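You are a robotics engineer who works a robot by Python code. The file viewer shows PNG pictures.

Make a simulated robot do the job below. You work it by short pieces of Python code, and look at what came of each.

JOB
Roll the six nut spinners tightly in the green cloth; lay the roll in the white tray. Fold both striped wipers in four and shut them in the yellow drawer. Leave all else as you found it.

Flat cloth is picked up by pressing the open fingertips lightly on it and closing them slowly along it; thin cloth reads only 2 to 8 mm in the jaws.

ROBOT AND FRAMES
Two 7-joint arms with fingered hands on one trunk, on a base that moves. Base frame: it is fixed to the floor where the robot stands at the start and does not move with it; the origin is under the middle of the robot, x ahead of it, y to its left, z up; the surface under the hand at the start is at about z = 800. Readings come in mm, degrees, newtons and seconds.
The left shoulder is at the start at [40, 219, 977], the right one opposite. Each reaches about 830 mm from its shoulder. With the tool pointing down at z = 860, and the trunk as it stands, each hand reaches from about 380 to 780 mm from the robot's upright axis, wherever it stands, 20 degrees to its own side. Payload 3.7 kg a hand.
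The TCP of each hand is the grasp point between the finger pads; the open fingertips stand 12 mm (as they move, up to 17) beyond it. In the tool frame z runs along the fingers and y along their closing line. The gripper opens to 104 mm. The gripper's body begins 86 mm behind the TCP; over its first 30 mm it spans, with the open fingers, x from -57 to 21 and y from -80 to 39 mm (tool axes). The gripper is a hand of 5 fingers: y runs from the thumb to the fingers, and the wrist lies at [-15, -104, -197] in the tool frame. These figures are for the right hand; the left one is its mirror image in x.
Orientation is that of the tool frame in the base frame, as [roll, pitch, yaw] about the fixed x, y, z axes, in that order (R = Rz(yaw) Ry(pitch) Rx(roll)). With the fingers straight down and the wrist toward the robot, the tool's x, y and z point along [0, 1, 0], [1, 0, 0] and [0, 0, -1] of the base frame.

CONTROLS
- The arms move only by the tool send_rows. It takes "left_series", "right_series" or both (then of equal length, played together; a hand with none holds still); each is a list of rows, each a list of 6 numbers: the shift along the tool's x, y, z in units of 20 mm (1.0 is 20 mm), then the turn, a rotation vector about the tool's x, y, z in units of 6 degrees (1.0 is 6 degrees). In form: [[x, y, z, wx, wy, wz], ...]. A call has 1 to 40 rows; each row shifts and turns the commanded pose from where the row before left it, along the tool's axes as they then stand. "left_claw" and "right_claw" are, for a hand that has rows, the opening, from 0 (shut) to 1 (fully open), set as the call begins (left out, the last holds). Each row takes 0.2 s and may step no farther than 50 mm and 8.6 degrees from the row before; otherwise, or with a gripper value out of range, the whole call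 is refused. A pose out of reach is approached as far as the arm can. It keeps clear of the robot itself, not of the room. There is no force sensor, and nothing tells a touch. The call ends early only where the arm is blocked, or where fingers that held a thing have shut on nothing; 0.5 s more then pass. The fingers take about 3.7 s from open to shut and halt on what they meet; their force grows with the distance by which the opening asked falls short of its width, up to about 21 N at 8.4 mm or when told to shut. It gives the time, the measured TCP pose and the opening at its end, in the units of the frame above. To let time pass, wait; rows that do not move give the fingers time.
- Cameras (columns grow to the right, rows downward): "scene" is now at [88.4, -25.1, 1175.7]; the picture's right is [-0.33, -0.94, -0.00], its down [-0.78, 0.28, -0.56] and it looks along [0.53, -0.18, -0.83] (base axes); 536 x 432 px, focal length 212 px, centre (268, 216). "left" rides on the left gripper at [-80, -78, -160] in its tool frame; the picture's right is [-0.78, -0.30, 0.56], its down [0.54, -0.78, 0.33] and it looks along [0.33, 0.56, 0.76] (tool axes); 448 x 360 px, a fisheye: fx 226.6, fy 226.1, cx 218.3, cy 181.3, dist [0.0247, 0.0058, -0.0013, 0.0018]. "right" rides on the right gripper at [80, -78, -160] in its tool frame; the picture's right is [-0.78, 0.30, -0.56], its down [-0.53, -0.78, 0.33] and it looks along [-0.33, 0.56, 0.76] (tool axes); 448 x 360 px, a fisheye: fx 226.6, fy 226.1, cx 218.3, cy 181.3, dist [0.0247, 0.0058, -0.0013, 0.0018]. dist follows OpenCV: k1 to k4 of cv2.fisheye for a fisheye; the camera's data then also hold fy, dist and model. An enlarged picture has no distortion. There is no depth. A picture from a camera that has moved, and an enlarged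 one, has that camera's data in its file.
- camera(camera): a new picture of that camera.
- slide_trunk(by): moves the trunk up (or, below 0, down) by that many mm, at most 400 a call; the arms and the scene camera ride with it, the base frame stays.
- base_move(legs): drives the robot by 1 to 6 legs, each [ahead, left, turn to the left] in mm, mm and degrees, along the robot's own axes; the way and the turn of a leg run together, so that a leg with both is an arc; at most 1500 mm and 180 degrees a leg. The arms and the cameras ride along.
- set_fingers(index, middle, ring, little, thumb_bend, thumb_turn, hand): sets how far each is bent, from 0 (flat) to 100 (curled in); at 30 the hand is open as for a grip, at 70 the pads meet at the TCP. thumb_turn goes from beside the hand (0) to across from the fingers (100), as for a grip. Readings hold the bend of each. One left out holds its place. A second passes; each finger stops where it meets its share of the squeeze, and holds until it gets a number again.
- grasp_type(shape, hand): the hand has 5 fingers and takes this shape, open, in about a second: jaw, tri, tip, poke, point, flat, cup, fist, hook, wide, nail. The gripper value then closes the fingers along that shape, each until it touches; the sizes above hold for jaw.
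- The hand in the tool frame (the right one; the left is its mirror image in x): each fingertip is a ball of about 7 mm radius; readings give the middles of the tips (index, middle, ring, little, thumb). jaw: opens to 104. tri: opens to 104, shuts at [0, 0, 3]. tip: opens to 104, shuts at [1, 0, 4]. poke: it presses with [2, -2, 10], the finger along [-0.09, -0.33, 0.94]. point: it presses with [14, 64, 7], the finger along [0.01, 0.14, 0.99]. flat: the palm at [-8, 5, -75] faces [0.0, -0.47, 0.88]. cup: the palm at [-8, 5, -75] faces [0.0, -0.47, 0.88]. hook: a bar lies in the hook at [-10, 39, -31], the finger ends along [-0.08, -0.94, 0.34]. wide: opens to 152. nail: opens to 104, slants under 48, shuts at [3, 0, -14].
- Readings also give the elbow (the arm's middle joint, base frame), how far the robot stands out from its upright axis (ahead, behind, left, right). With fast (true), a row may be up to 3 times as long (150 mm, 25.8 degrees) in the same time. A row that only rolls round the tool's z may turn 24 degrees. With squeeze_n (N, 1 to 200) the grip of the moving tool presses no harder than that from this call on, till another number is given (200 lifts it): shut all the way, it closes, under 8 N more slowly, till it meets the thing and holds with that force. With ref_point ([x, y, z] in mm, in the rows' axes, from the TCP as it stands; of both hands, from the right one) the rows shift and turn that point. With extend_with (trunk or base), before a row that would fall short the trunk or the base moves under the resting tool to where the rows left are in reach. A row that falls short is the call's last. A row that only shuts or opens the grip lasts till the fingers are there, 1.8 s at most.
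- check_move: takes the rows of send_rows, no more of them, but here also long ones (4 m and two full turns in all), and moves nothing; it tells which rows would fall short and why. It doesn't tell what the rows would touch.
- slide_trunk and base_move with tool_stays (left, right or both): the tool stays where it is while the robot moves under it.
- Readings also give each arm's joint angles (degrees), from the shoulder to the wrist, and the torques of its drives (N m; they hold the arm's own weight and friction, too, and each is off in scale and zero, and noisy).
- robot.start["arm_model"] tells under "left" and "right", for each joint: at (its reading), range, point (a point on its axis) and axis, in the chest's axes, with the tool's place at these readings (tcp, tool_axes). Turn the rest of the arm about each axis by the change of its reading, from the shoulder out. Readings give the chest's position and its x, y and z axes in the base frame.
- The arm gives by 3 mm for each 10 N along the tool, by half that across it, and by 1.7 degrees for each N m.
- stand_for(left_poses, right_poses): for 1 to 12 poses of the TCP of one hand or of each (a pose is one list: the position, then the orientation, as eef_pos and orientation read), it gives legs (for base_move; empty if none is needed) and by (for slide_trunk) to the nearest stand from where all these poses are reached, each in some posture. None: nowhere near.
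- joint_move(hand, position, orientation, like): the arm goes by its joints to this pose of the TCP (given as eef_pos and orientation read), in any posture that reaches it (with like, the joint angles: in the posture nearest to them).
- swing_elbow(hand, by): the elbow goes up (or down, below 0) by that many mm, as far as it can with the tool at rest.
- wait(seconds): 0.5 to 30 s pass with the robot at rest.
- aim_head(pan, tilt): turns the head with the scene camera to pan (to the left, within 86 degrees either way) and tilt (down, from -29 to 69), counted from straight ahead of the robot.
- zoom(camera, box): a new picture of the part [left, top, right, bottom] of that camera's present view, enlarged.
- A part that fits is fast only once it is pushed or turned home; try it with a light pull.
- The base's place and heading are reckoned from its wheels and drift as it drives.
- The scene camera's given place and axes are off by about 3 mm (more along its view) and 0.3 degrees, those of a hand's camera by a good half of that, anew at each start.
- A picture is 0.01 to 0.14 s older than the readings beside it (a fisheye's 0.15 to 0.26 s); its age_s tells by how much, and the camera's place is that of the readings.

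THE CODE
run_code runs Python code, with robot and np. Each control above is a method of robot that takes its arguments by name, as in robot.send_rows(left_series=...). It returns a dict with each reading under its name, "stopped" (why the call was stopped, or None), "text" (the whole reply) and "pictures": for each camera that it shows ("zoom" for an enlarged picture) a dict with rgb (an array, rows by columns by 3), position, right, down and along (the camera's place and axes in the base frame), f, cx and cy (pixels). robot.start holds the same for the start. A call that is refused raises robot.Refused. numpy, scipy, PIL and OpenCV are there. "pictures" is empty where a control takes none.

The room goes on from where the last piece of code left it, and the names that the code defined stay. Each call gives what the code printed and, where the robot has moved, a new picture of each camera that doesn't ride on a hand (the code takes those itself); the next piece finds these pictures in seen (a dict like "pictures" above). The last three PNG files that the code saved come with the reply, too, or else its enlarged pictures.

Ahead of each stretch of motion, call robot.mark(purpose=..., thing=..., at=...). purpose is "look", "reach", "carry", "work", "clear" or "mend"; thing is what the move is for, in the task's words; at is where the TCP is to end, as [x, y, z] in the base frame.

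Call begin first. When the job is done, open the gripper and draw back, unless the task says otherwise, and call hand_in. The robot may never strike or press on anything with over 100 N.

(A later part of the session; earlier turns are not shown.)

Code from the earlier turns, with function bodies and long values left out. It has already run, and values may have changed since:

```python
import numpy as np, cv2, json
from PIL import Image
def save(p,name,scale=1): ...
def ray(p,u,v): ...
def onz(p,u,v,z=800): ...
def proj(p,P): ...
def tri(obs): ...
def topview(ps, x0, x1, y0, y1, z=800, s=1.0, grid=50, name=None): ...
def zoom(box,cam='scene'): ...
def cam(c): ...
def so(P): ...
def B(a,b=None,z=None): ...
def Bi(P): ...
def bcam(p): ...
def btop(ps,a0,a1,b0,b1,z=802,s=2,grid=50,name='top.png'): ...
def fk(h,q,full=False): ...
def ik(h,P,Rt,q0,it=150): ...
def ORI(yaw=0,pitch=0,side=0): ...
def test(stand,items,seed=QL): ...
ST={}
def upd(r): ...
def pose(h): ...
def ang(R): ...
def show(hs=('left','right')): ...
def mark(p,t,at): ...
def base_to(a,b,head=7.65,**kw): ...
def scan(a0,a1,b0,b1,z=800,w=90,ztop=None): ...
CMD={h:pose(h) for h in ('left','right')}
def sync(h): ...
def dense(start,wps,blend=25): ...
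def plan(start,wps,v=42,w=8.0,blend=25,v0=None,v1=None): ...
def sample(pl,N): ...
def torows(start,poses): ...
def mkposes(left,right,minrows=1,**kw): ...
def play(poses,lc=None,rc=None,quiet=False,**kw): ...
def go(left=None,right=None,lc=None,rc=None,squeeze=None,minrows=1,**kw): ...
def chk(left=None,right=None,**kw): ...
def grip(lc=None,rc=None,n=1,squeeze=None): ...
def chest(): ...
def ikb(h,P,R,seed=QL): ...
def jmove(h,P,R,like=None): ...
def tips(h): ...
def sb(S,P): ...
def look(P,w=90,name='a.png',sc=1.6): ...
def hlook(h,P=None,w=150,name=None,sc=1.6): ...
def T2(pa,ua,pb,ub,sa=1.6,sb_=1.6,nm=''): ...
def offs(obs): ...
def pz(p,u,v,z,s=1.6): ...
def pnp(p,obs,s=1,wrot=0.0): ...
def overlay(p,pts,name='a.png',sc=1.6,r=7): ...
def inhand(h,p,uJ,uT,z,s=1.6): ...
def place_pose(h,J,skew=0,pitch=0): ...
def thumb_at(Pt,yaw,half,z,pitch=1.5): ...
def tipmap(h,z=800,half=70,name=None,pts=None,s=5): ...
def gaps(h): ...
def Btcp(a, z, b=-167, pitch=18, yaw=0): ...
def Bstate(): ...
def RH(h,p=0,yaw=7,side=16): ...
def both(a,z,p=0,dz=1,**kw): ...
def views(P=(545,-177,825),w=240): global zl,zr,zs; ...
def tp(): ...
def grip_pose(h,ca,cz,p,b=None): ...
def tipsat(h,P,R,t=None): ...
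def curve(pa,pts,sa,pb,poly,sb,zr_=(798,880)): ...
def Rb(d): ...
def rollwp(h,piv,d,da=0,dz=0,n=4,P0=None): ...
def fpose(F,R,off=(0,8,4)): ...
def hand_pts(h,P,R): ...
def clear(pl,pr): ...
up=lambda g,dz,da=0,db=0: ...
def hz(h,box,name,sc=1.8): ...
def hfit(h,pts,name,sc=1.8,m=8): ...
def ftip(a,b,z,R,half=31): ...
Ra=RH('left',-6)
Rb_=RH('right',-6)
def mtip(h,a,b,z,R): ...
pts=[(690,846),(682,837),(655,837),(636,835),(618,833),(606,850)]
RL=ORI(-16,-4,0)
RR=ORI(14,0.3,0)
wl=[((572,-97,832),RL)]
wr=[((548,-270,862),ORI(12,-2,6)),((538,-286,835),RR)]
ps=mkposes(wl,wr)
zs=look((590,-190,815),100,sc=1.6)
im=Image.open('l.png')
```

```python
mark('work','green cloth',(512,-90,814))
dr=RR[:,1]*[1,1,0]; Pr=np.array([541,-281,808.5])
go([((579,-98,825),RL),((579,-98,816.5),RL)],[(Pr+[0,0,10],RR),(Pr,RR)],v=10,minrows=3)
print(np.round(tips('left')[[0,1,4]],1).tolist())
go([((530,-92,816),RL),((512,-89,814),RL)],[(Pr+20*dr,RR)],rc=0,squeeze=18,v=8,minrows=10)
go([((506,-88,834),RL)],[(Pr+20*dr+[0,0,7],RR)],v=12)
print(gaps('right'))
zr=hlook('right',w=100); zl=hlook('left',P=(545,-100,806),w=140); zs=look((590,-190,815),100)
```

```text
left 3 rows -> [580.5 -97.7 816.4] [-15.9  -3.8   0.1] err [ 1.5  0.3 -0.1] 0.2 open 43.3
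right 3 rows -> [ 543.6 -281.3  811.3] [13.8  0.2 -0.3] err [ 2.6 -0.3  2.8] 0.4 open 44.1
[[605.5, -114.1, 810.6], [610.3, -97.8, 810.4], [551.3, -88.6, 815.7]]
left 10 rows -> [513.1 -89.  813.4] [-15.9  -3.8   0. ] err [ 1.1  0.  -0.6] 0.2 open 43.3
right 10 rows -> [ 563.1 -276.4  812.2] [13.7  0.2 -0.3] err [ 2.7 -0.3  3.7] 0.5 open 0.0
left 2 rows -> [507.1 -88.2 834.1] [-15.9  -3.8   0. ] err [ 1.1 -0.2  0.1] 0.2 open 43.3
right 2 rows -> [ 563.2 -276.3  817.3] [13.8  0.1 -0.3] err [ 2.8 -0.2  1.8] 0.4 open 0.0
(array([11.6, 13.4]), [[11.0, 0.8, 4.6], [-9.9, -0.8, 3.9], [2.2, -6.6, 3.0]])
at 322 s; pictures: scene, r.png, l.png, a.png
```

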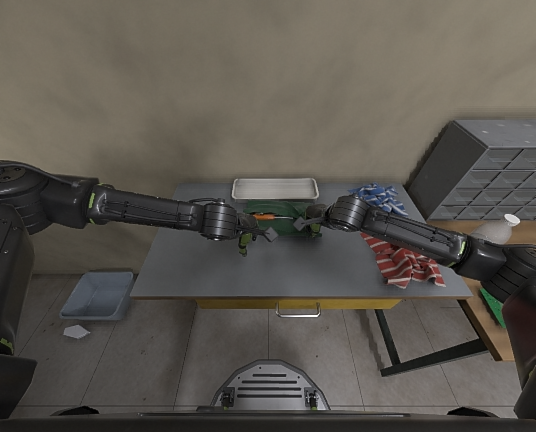

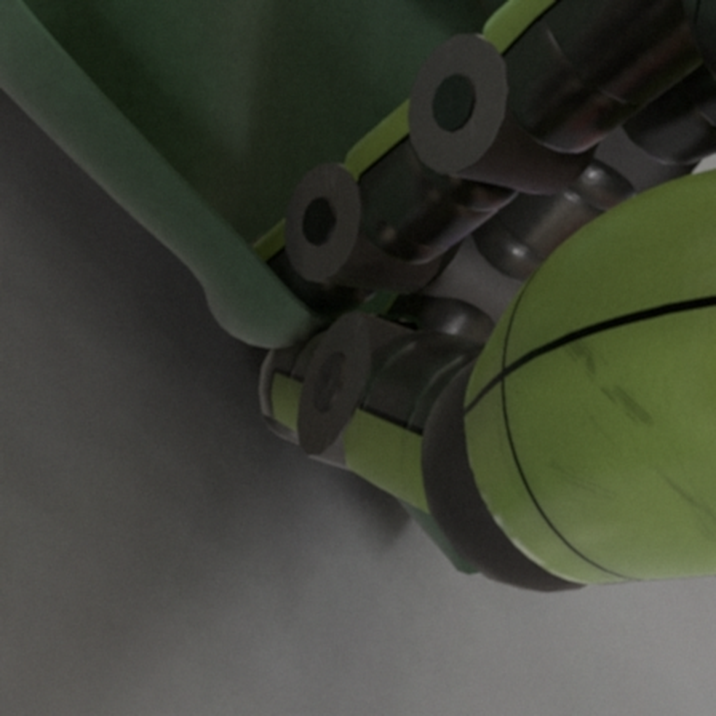

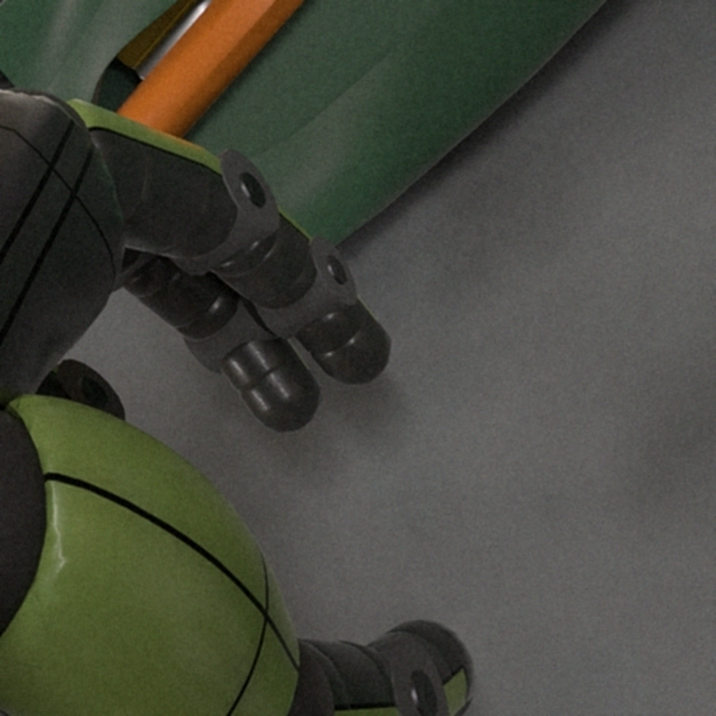

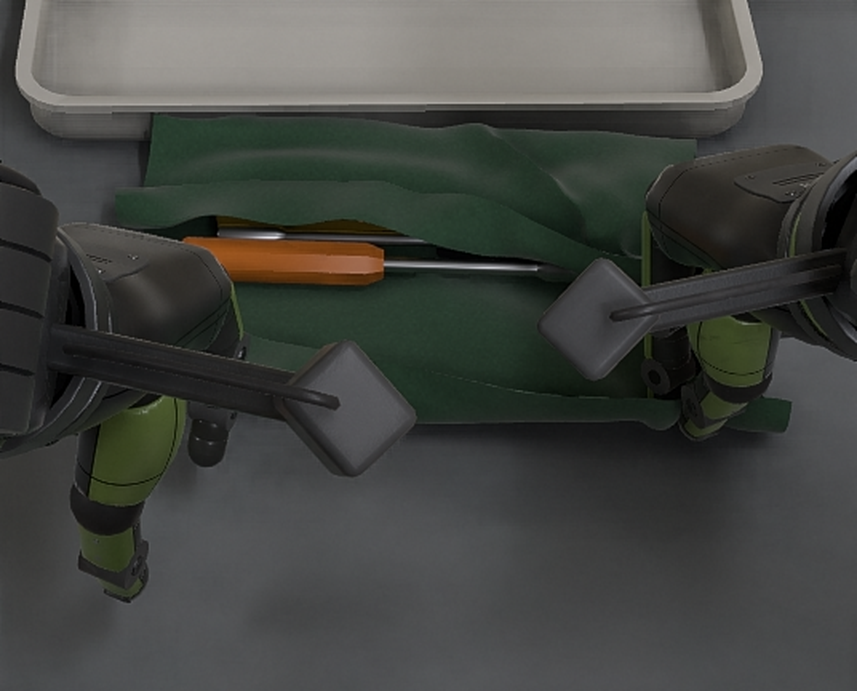

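```python
mark('mend','green cloth',(512,-90,812))
go([((560,-96,832),RL),((579,-98,824),RL),((579,-98,812.3),RL)],v=20,blend=8)
print(np.round(tips('left')[[0,1,4]],1).tolist())
go([((530,-92,812),RL),((512,-89,811.3),RL)],v=9)
zl=hlook('left',P=(545,-100,806),w=140,name='b.png')
go([((520,-90,834),RL),((540,-92,836),RL)],v=14,blend=8)
zl=hlook('left',P=(555,-100,806),w=140); zs=look((590,-190,815),100)
```

```text
left 5 rows -> [580.9 -98.  812.5] [-16.   -3.8   0.1] err [ 1.9 -0.   0.2] 0.2 open 43.3
[[605.9, -114.5, 806.7], [609.1, -98.6, 806.7], [551.8, -88.8, 811.8]]
left 8 rows -> [514.7 -89.5 813.1] [-15.9  -3.4   0. ] err [ 2.7 -0.5  1.8] 0.6 open 44.1
left 4 rows -> [541.4 -91.3 835.4] [-15.9  -3.8   0. ] err [ 1.4  0.7 -0.6] 0.2 open 42.9
at 327 s; pictures: scene, b.png, l.png, a.png
```

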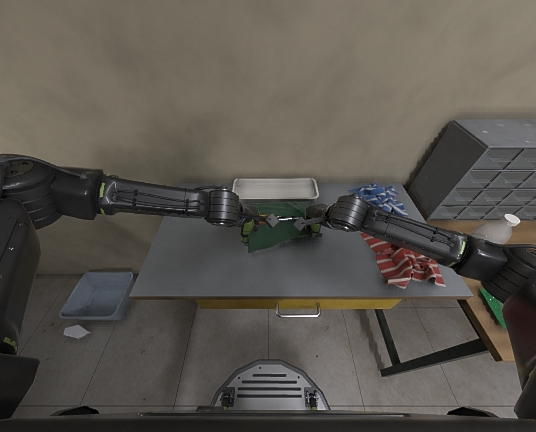

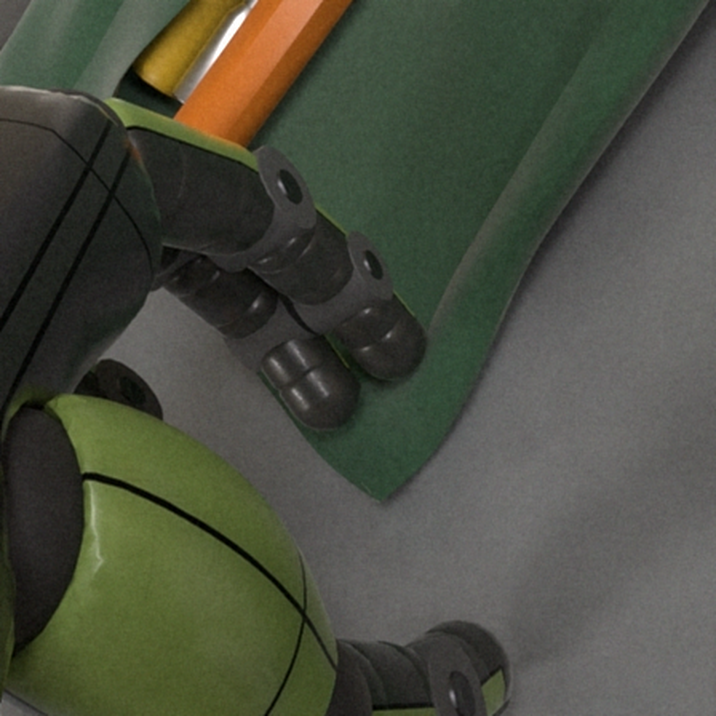

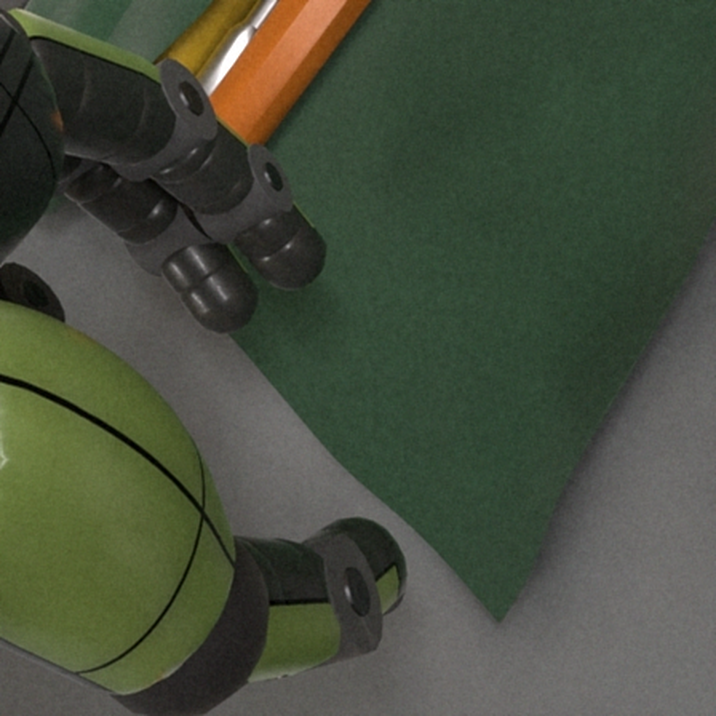

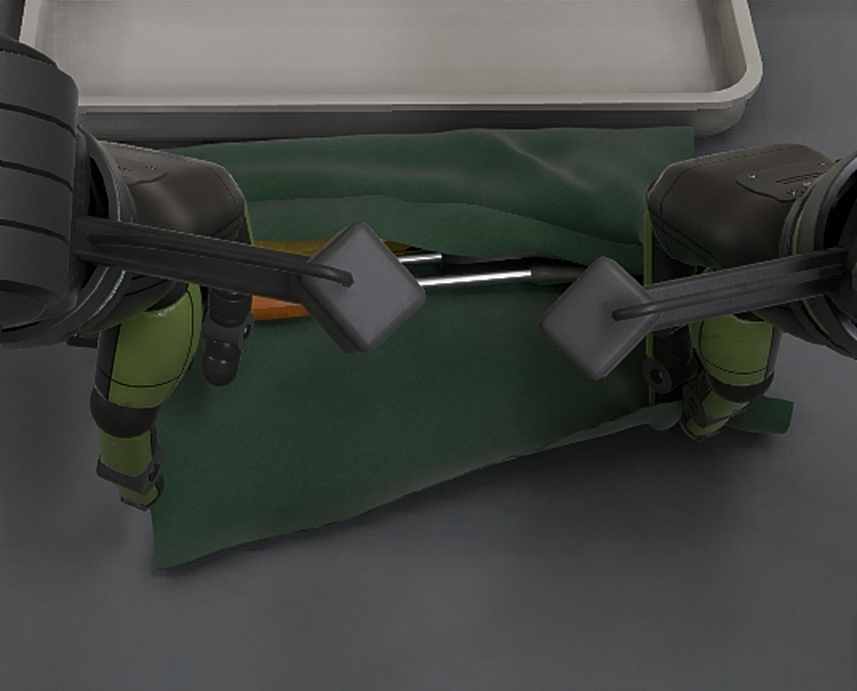

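```python
for u,v in [(500,622),(555,500),(640,360),(716,240),(330,455)]: print(np.round(pz(zl,u,v,802),1))
RL=ORI(-4,0.3,0); dl=RL[:,1]*[1,1,0]
e=[pz(zl,u,v,802) for u,v in [(500,622),(555,500),(640,360)]]; ea=np.interp(103,[-p[1] for p in e],[p[0] for p in e]); print('edge a',ea)
Pl=np.array([ea+27-29-1.5,-101,808.0])
print(round(clear((Pl,RL),CMD['right'])))
mark('reach','green cloth',Pl)
go([(Pl+[8,0,18],RL),(Pl,RL)],v=16,blend=10)
go([(Pl+20*dl,RL)],lc=0,squeeze=18,minrows=9)
go([(Pl+20*dl+[0,0,9],RL)],minrows=2)
print(gaps('left'),gaps('right'))
zl=hlook('left',w=110); zs=look((590,-190,815),110)
```

```text
[497.4 -87.5 802. ]
[ 506. -110.  802.]
[ 513.1 -138.7  802. ]
[ 518.8 -163.5  802. ]
[543.5 -80.8 802. ]
edge a 503.31912383035194
11
left 4 rows -> [ 501.6 -101.2  810.7] [-3.9  0.6  0. ] err [ 1.8 -0.2  2.7] 0.3 open 43.3
left 9 rows -> [ 520.4 -102.9  811.7] [-3.8  0.3 -0.1] err [ 0.7 -0.5  3.7] 0.2 open 0.0
left 2 rows -> [ 520.4 -102.   816.6] [-3.9  0.2  0.1] err [ 0.6  0.4 -0.4] 0.2 open 0.0
(array([14.4, 15.1]), [[-8.9, -0.2, 2.6], [8.2, 2.2, 4.2], [0.5, -10.8, 5.1]]) (array([10.9, 13.4]), [[11.0, -0.2, 2.9], [-9.9, -0.8, 3.9], [2.2, -6.6, 3.0]])
at 332 s; pictures: scene, l.png, a.png
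```

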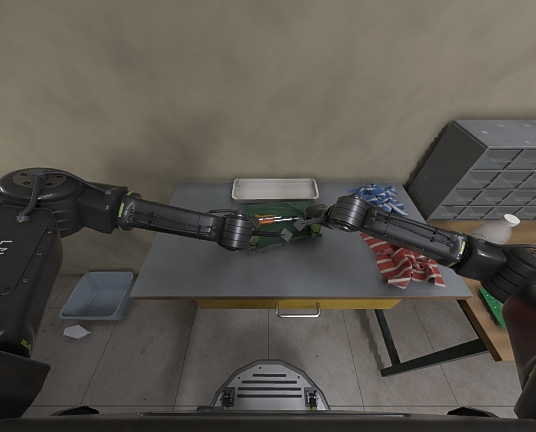

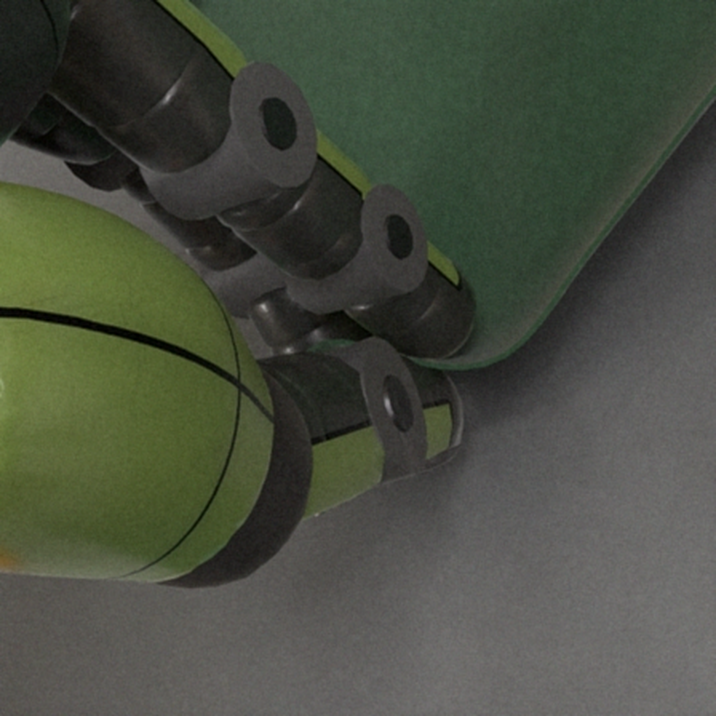

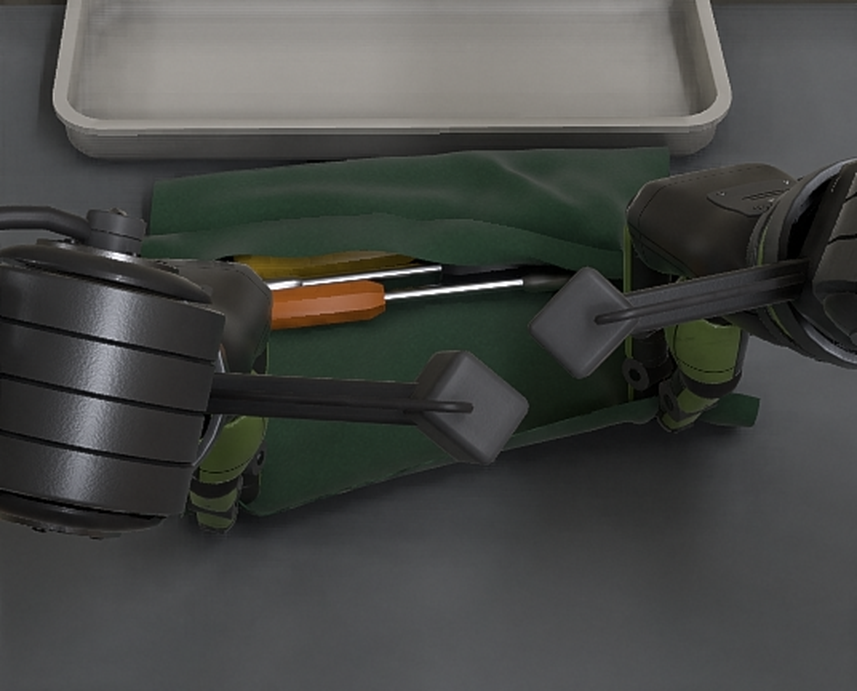

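```python
mark('mend','green cloth',(640,-74,855))
P,R=CMD['left']
go([(P+[-8,0,-2],R)],lc=30,minrows=5)
RL=ORI(-4,0,0)
wl=[((516,-98,850),RL),((600,-78,868),RL),((640,-72,858),RL)]
ps=mkposes(wl,None); cl=[round(clear(a,CMD['right'])) for a in ps['left']]; print(cl)
if min(cl)>-3:
    go(wl,lc=46)
    zl=hlook('left',P=(650,-85,822),w=120); zr=hlook('right',P=(650,-95,822),w=90); zs=look((620,-170,815),100)
```

```text
left 5 rows -> [ 512.6 -101.5  814.7] [-4.   0.2  0.1] err [ 0.9  0.8 -0.3] 0.2 open 29.6
[10, 19, 44, 70]
left 4 rows -> [641.3 -71.2 857.9] [-3.9  0.   0.2] err [ 1.3  0.8 -0.1] 0.2 open 43.3
at 334 s; pictures: scene, l.png, r.png, a.png
```

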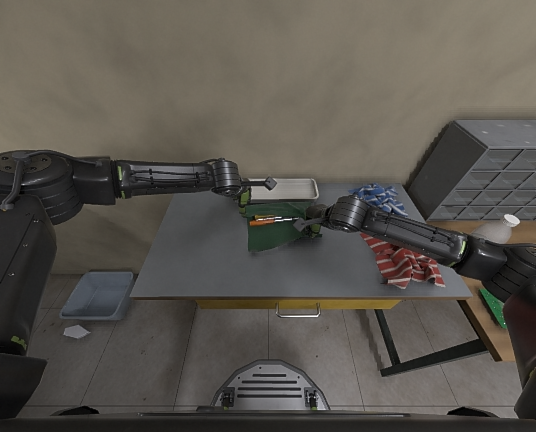

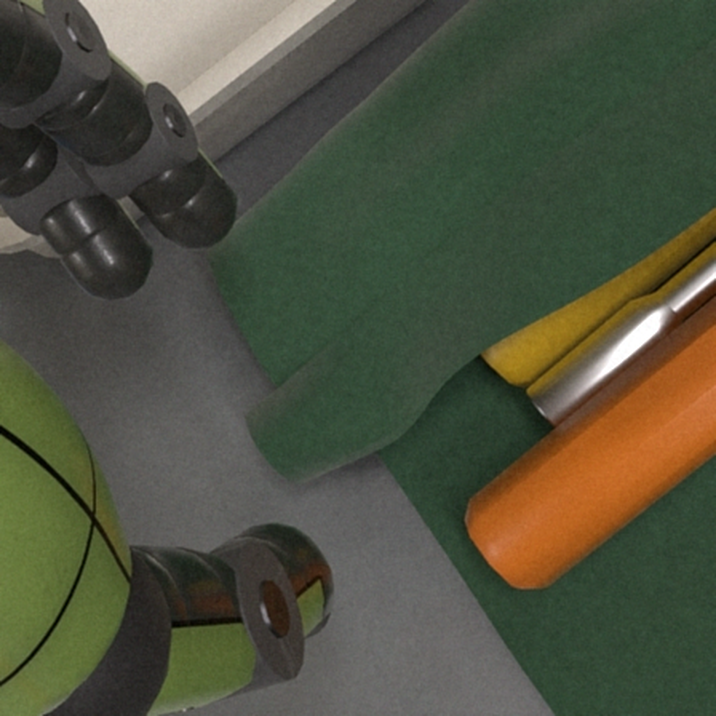

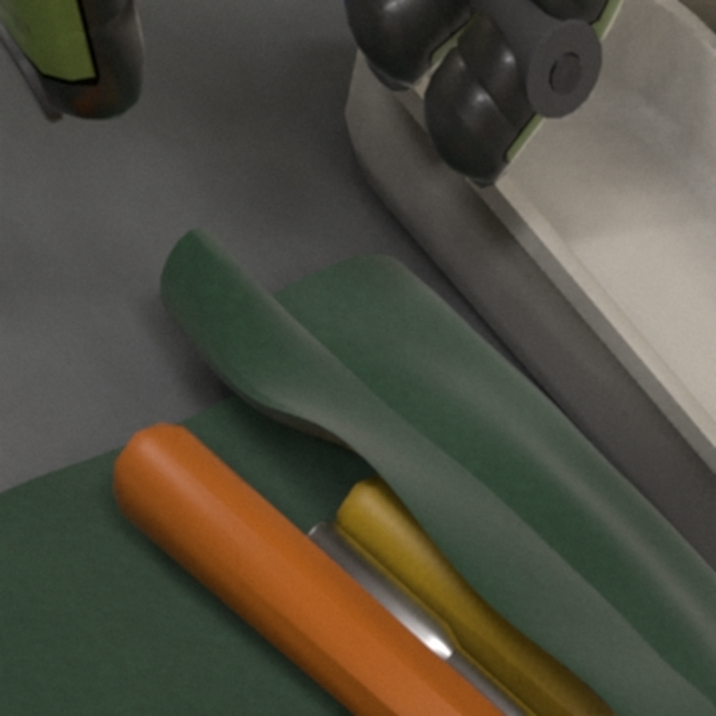

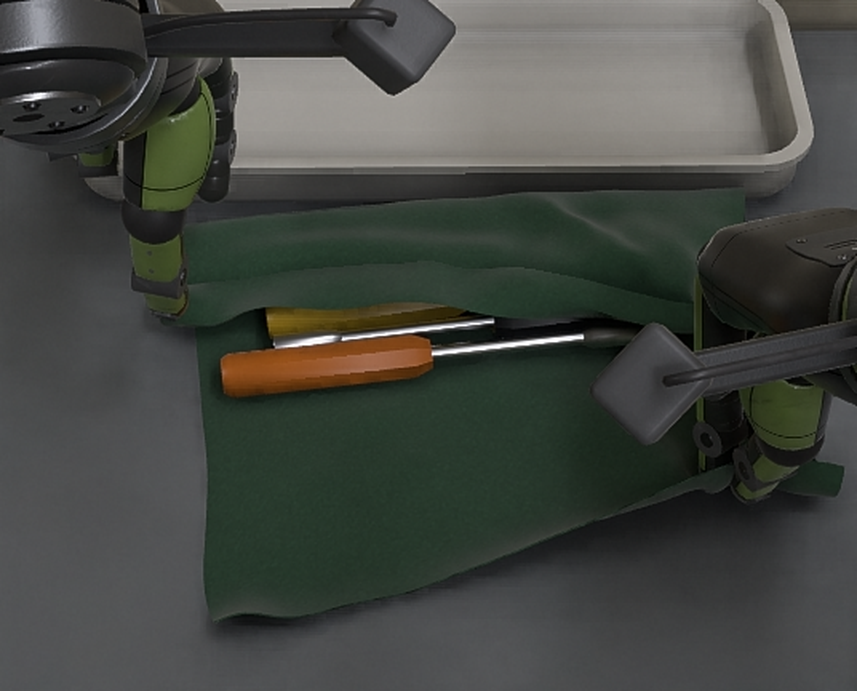

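```python
show()
print(gaps('left'),gaps('right'))
import inspect
views((630,-170,815),330)
```

```text
left [641.3 -71.2 857.9] [-3.9  0.   0.2] open 43.3 tri q [  92.   25. -110.   88.   54.  -56.   77.] elb [ 391.  188. 1153.]
right [ 562.8 -276.6  817.8] [13.8  0.1 -0.3] open 0.0 tri q [ 60.  42. -76. 108.  37. -66.  55.] elb [ 310. -566. 1027.]
t 334.4 base [  57.3 -149.5] 7.5 chest z 1147.0
(array([61.4, 60.7]), [[-9.6, 30.2, 4.3], [8.8, 29.5, 4.6], [-0.5, -30.5, 3.0]]) (array([10.9, 13.4]), [[11.0, -0.2, 2.9], [-9.9, -0.8, 3.9], [2.2, -6.6, 3.0]])
at 334 s; pictures: l.png, r.png, a.png
```

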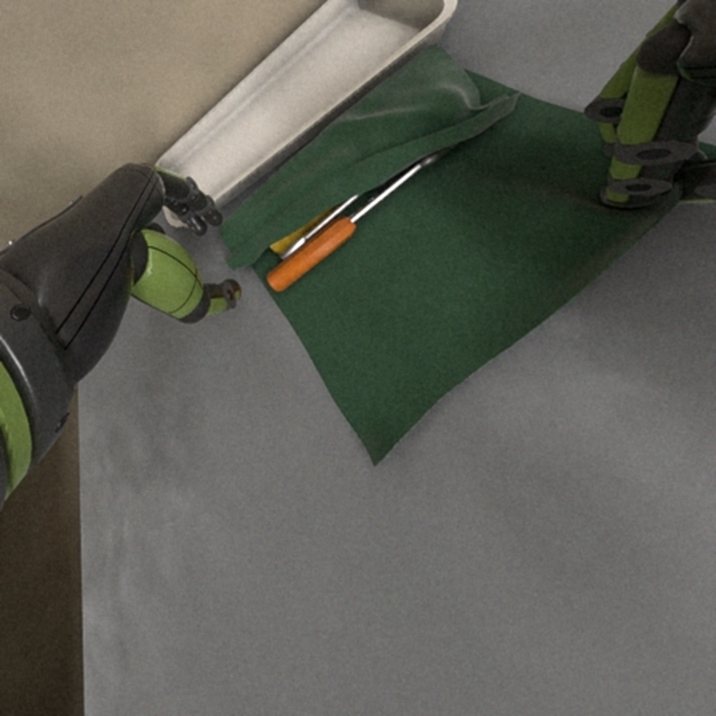

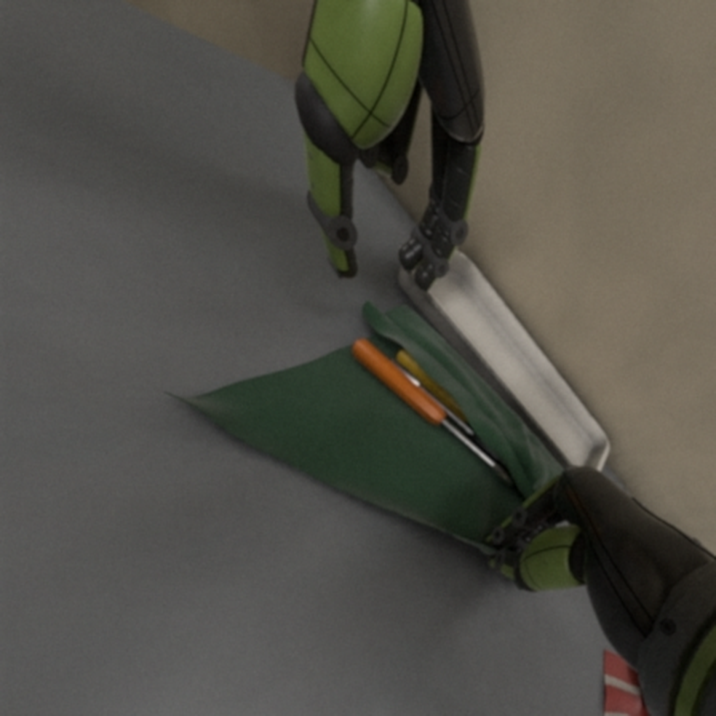

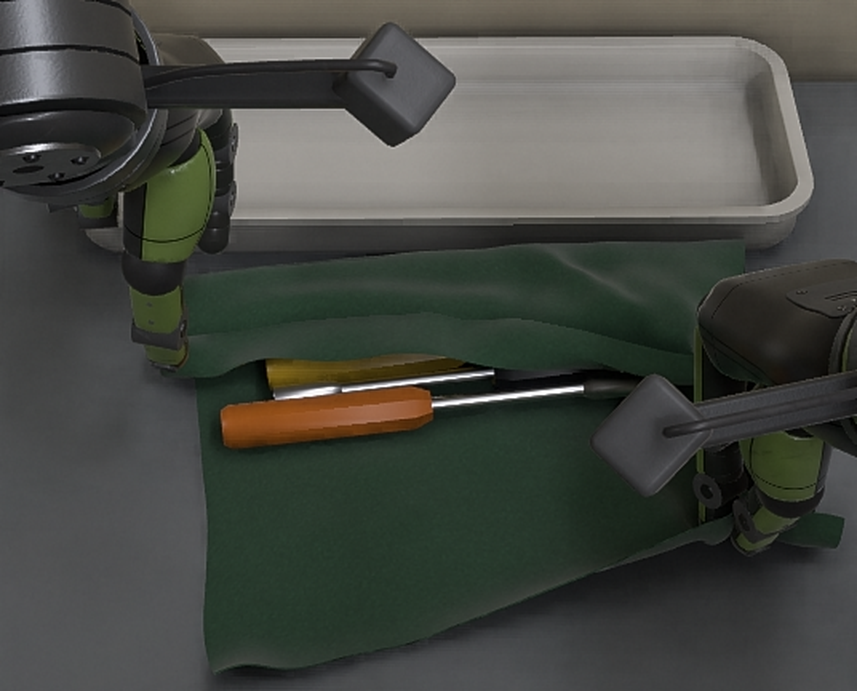

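```python
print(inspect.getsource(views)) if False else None
views((640,-85,820),110)
```

```text
at 334 s; pictures: l.png, r.png, a.png
```

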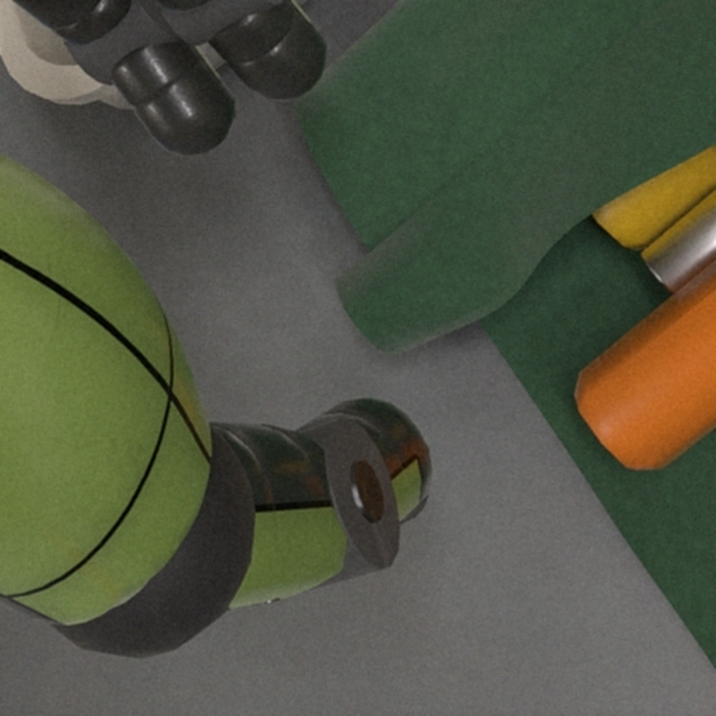

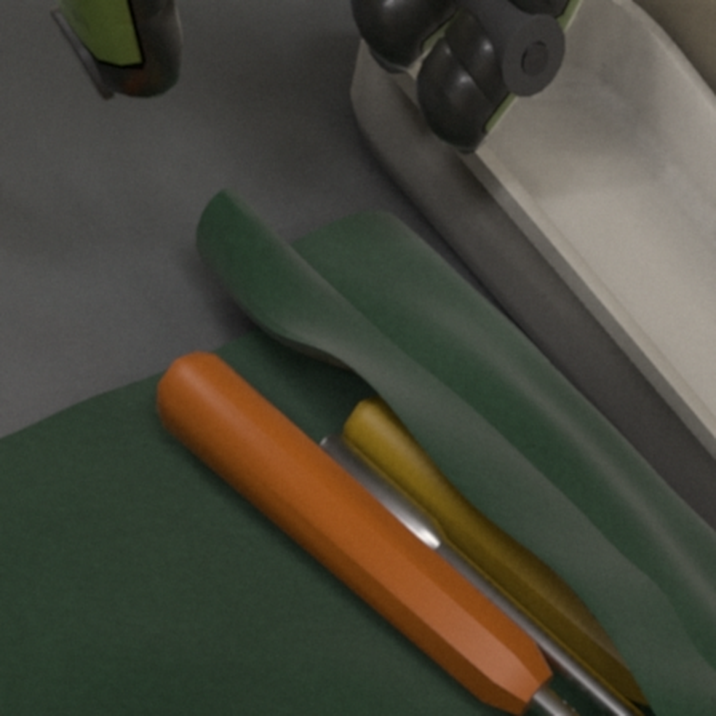

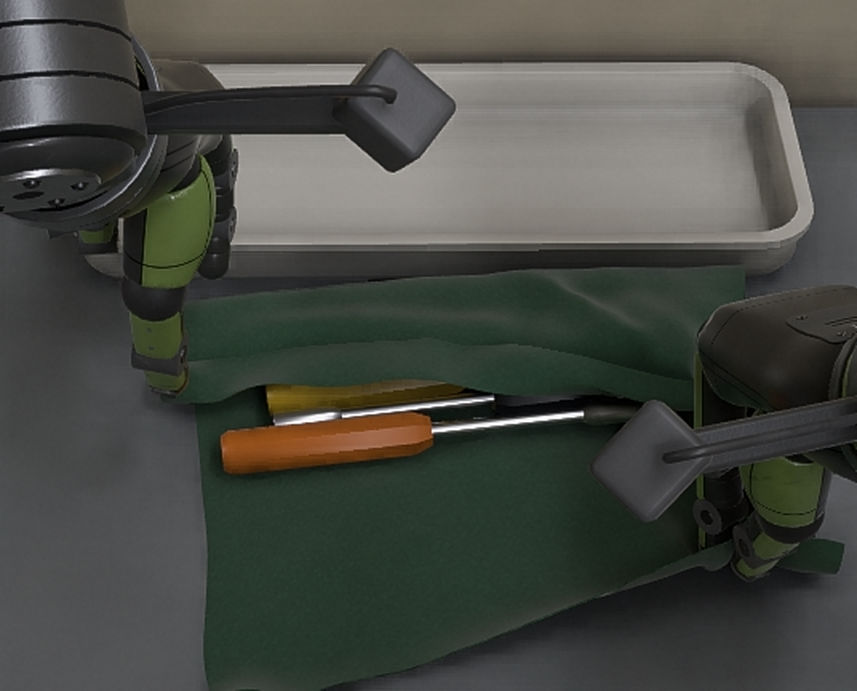

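```python
print(T2(zl,(337,285),zr,(225,191),nm='tube tip far'))
print(T2(zl,(385,351),zr,(197,245),nm='tube tip near'))
print(T2(zl,(600,435),zr,(180,375),nm='orange end'))
print(T2(zl,(298,108),zr,(380,212),nm='bight left'))
print(T2(zl,(594,215),zr,(378,398),nm='yellow end / flap edge'))
for nm,u in [('tip far',(337,285)),('tip near',(385,351)),('junction',(370,248)),('bight',(298,108)),('edge bottom',(490,325))]:
    print(nm,[pz(zl,*u,z) for z in (803,812,822,830)])
for nm,u in [('tip far',(225,191)),('tip near',(197,245)),('junction',(290,242)),('bight',(380,212)),('low',(280,340))]:
    print(nm,[pz(zr,*u,z) for z in (803,812,822,830)])
```

```text
tube tip far [645.6 -58.6 821.6] [5. 5.]
[645.55956038 -58.59914116 821.60244181]
tube tip near [636.1 -59.7 813.8] [2.9 2.9]
[636.062404   -59.72803679 813.8310285 ]
orange end [606.5 -86.7 817.4] [2.7 2.7]
[606.52413449 -86.66241707 817.38893313]
bight left [678.  -66.1 821.7] [4.7 4.7]
[677.9737131 -66.1492271 821.6567984]
yellow end / flap edge [ 632.5 -104.7  824.6] [1.8 1.8]
[ 632.53344466 -104.68050839  824.60942357]
tip far [array([657.52462976, -54.307942  , 803.        ]), array([653.38070179, -58.16676912, 812.        ]), array([648.77633738, -62.45435481, 822.        ]), array([645.09284585, -65.88442336, 830.        ])]
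tip near [array([642.14948567, -57.48402454, 803.        ]), array([638.6524782 , -61.20921565, 812.        ]), array([634.76691436, -65.34831688, 822.        ]), array([631.65846328, -68.65959787, 830.        ])]
junction [array([659.87346402, -63.23600826, 803.        ]), array([655.63070712, -66.71918042, 812.        ]), array([650.91653279, -70.5893717 , 822.        ]), array([647.14519332, -73.68552473, 830.        ])]
bight [array([692.98680958, -62.19735781, 803.        ]), array([687.35078428, -65.72423195, 812.        ]), array([681.08853395, -69.64298099, 822.        ]), array([676.07873369, -72.77798023, 830.        ])]
edge bottom [array([635.95532427, -76.81503348, 803.        ]), array([632.71894071, -79.72685815, 812.        ]), array([629.12295898, -82.9622189 , 822.        ]), array([626.24617359, -85.5505075 , 830.        ])]
tip far [array([662.95592596, -35.62376971, 803.        ]), array([652.89786789, -44.95366449, 812.        ]), array([641.72224782, -55.32021424, 822.        ]), array([632.78175176, -63.61345404, 830.        ])]
tip near [array([645.2847394 , -46.87627198, 803.        ]), array([636.13808924, -55.62580848, 812.        ]), array([625.97514461, -65.34751569, 822.        ]), array([617.84478891, -73.12488146, 830.        ])]
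junction [array([667.51204047, -49.02201426, 803.        ]), array([657.21899655, -57.66088209, 812.        ]), array([645.78228109, -67.25962414, 822.        ]), array([636.63290872, -74.93861777, 830.        ])]
bight [array([699.00076517, -44.71618879, 803.        ]), array([687.08366096, -53.57713359, 812.        ]), array([673.84243406, -63.4226278 , 822.        ]), array([663.24945253, -71.29902318, 830.        ])]
low [array([644.16802902, -70.06542661, 803.        ]), array([635.07897424, -77.61896086, 812.        ]), array([624.98002447, -86.01177669, 822.        ]), array([616.90086467, -92.72602936, 830.        ])]
at 334 s; pictures: none, as the robot has not moved
```

```python
mark('reach','green cloth (inner flap corner)',(639,-72,823))
r=go(left=[((639,-72,823),RL)],lc=32,minrows=3)
show()
r=grip(lc=0,n=4,squeeze=18)
show(); print(gaps('left'),gaps('right'))
views((640,-110,820),170)
```

```text
left 3 rows -> [640.3 -71.5 823.2] [-3.9  0.   0.2] err [1.3 0.5 0.2] 0.2 open 30.8
left [640.3 -71.5 823.2] [-3.9  0.   0.2] open 30.8 tri q [  88.   24. -111.   86.   50.  -54.   79.] elb [ 392.  183. 1131.]
right [ 563.3 -276.7  817.6] [13.8  0.1 -0.3] open 0.0 tri q [ 60.  42. -76. 108.  37. -66.  55.] elb [ 310. -566. 1027.]
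t 336.2 base [  57.4 -149.5] 7.5 chest z 1147.0
left 4 rows -> [640.3 -71.8 823. ] [-3.9  0.   0.2] err [1.3 0.2 0. ] 0.2 open 0.0
left [640.3 -71.8 823. ] [-3.9  0.   0.2] open 0.0 tri q [  88.   24. -111.   86.   50.  -54.   79.] elb [ 392.  182. 1131.]
right [ 563.3 -276.7  817.6] [13.8  0.1 -0.3] open 0.0 tri q [ 60.  42. -76. 108.  37. -66.  55.] elb [ 310. -566. 1027.]
t 338.5 base [  57.4 -149.5] 7.5 chest z 1147.0
(array([ 9.1, 12.1]), [[-10.8, -0.1, 3.0], [9.5, -2.5, 3.5], [-1.9, 1.6, 3.0]]) (array([10.9, 13.4]), [[11.0, -0.2, 2.9], [-9.9, -0.8, 3.9], [2.2, -6.6, 3.0]])
at 339 s; pictures: scene, l.png, r.png, a.png
```

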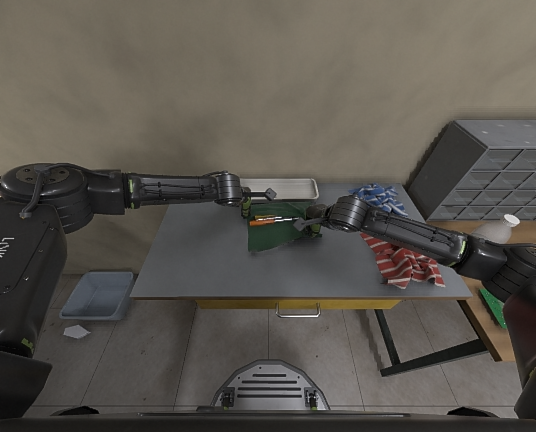

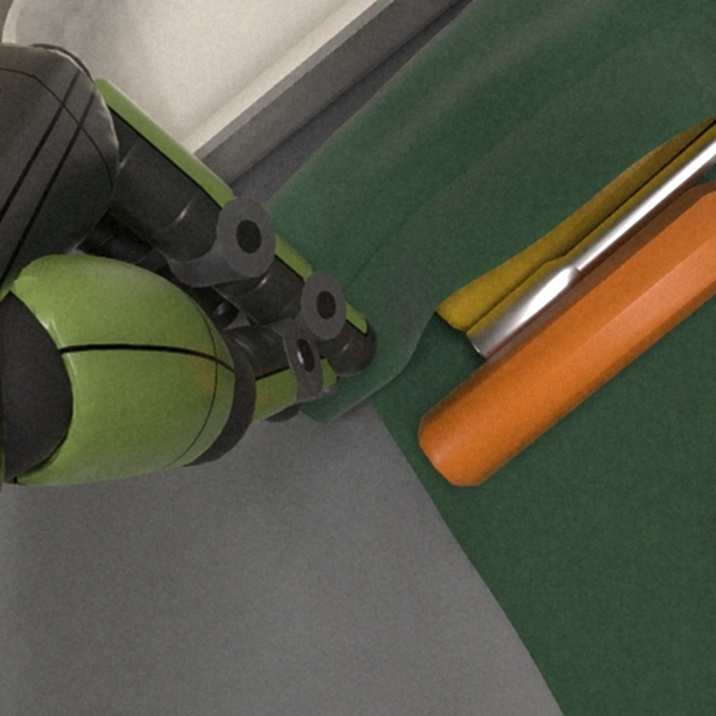

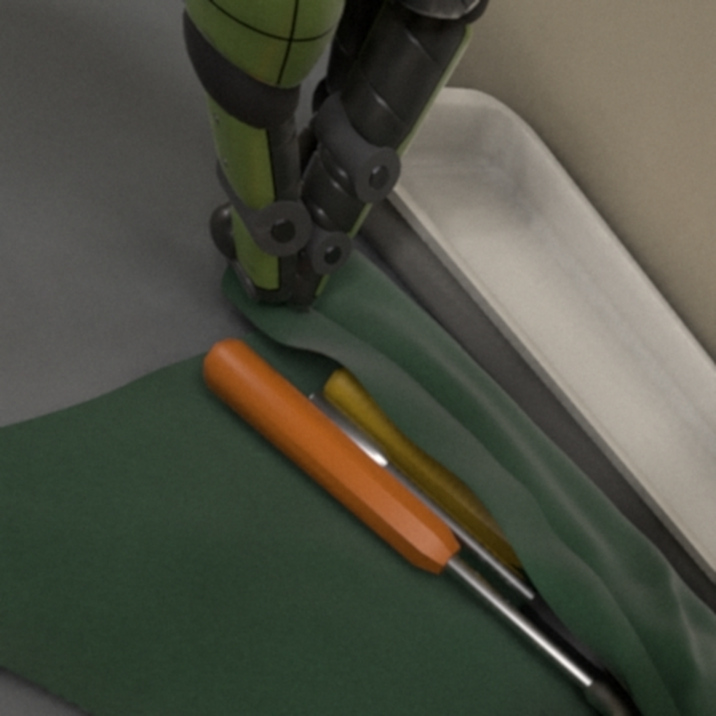

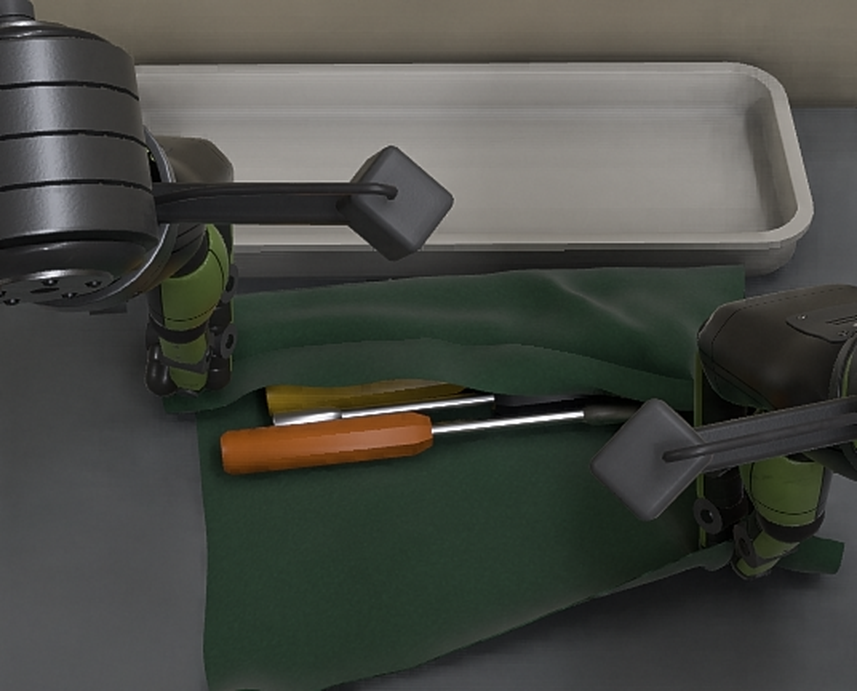

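```python
mark('mend','green cloth (inner flap corner)',(640,-66,809))
r=go(left=[((640,-67,828),RL)],lc=26,minrows=5)
r=go(left=[((640,-66,809),RL)],minrows=2)
show()
views((640,-80,812),110)
```

```text
left 5 rows -> [641.4 -66.7 827.7] [-3.9  0.   0.2] err [ 1.4  0.3 -0.3] 0.2 open 24.6
left 2 rows -> [641.5 -66.8 811. ] [-4.   0.3  0.1] err [ 1.5 -0.8  2. ] 0.3 open 24.6
left [641.5 -66.8 811. ] [-4.   0.3  0.1] open 24.6 tri q [  86.   24. -111.   85.   48.  -53.   79.] elb [ 391.  185. 1122.]
right [ 563.  -276.8  817.8] [13.8  0.1 -0.3] open 0.0 tri q [ 60.  42. -76. 107.  37. -66.  55.] elb [ 310. -566. 1027.]
t 341.6 base [  57.4 -149.5] 7.5 chest z 1147.1
at 342 s; pictures: scene, l.png, r.png, a.png
```

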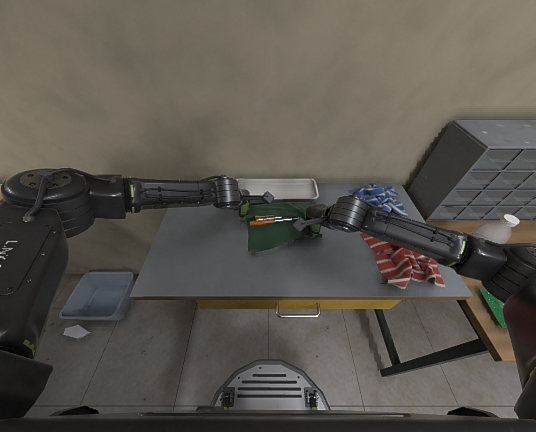

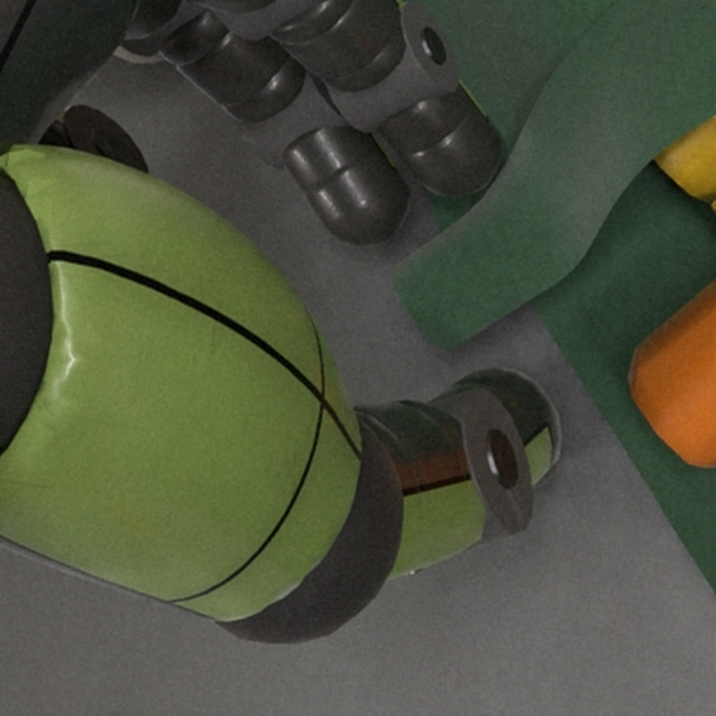

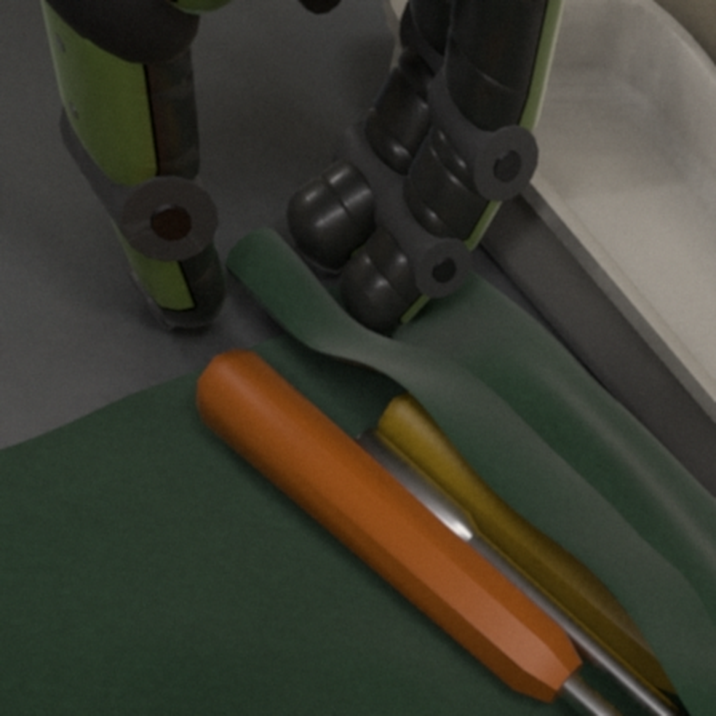

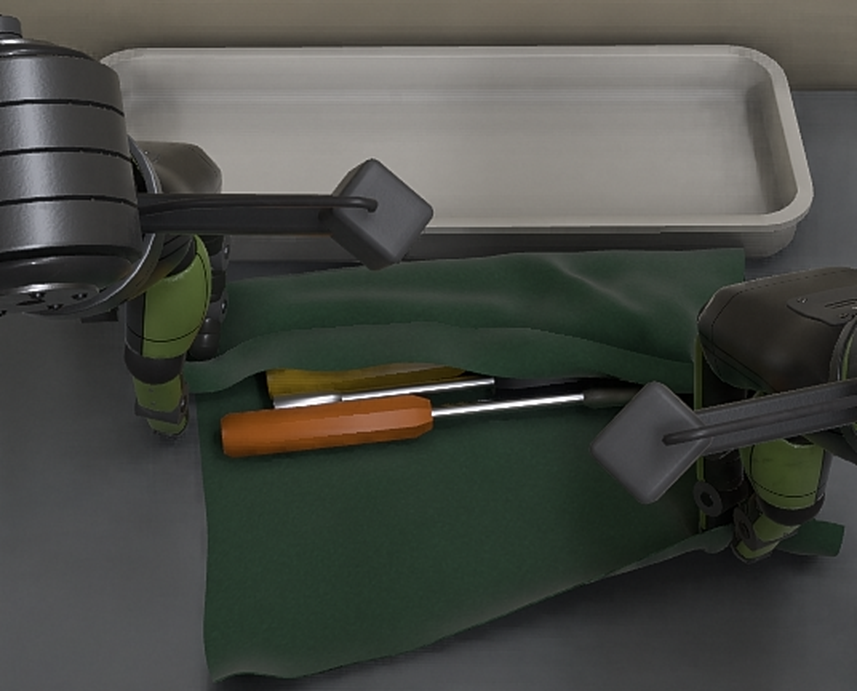

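```python
mark('work','green cloth (draw inner flap over the spinners)',(622,-66,832))
r=grip(lc=0,n=5,squeeze=18)
print(gaps('left'))
r=go(left=[((640,-66,824),RL),((622,-66,832),RL)],minrows=4)
show(); print(gaps('left'))
views((630,-110,820),170)
```

```text
left 5 rows -> [642.4 -66.6 811.1] [-4.   0.2  0.1] err [ 2.4 -0.6  2.1] 0.2 open 0.0
(array([12.8, 12.2]), [[-6.8, 2.2, 4.4], [9.6, 3.0, 4.9], [2.3, -6.8, 4.9]])
left 4 rows -> [623.2 -66.  832.2] [-4.   0.1  0.2] err [ 1.2 -0.   0.2] 0.2 open 0.0
left [623.2 -66.  832.2] [-4.   0.1  0.2] open 0.0 tri q [  89.   27. -111.   92.   48.  -56.   81.] elb [ 388.  196. 1138.]
right [ 563.2 -276.7  817.6] [13.8  0.1 -0.3] open 0.0 tri q [ 60.  42. -76. 107.  36. -66.  55.] elb [ 311. -565. 1028.]
t 345.4 base [  57.4 -149.5] 7.5 chest z 1149.3
(array([12.8, 12.2]), [[-6.8, 2.2, 4.4], [9.6, 3.0, 4.9], [2.3, -6.8, 4.9]])
at 345 s; pictures: scene, l.png, r.png, a.png
```

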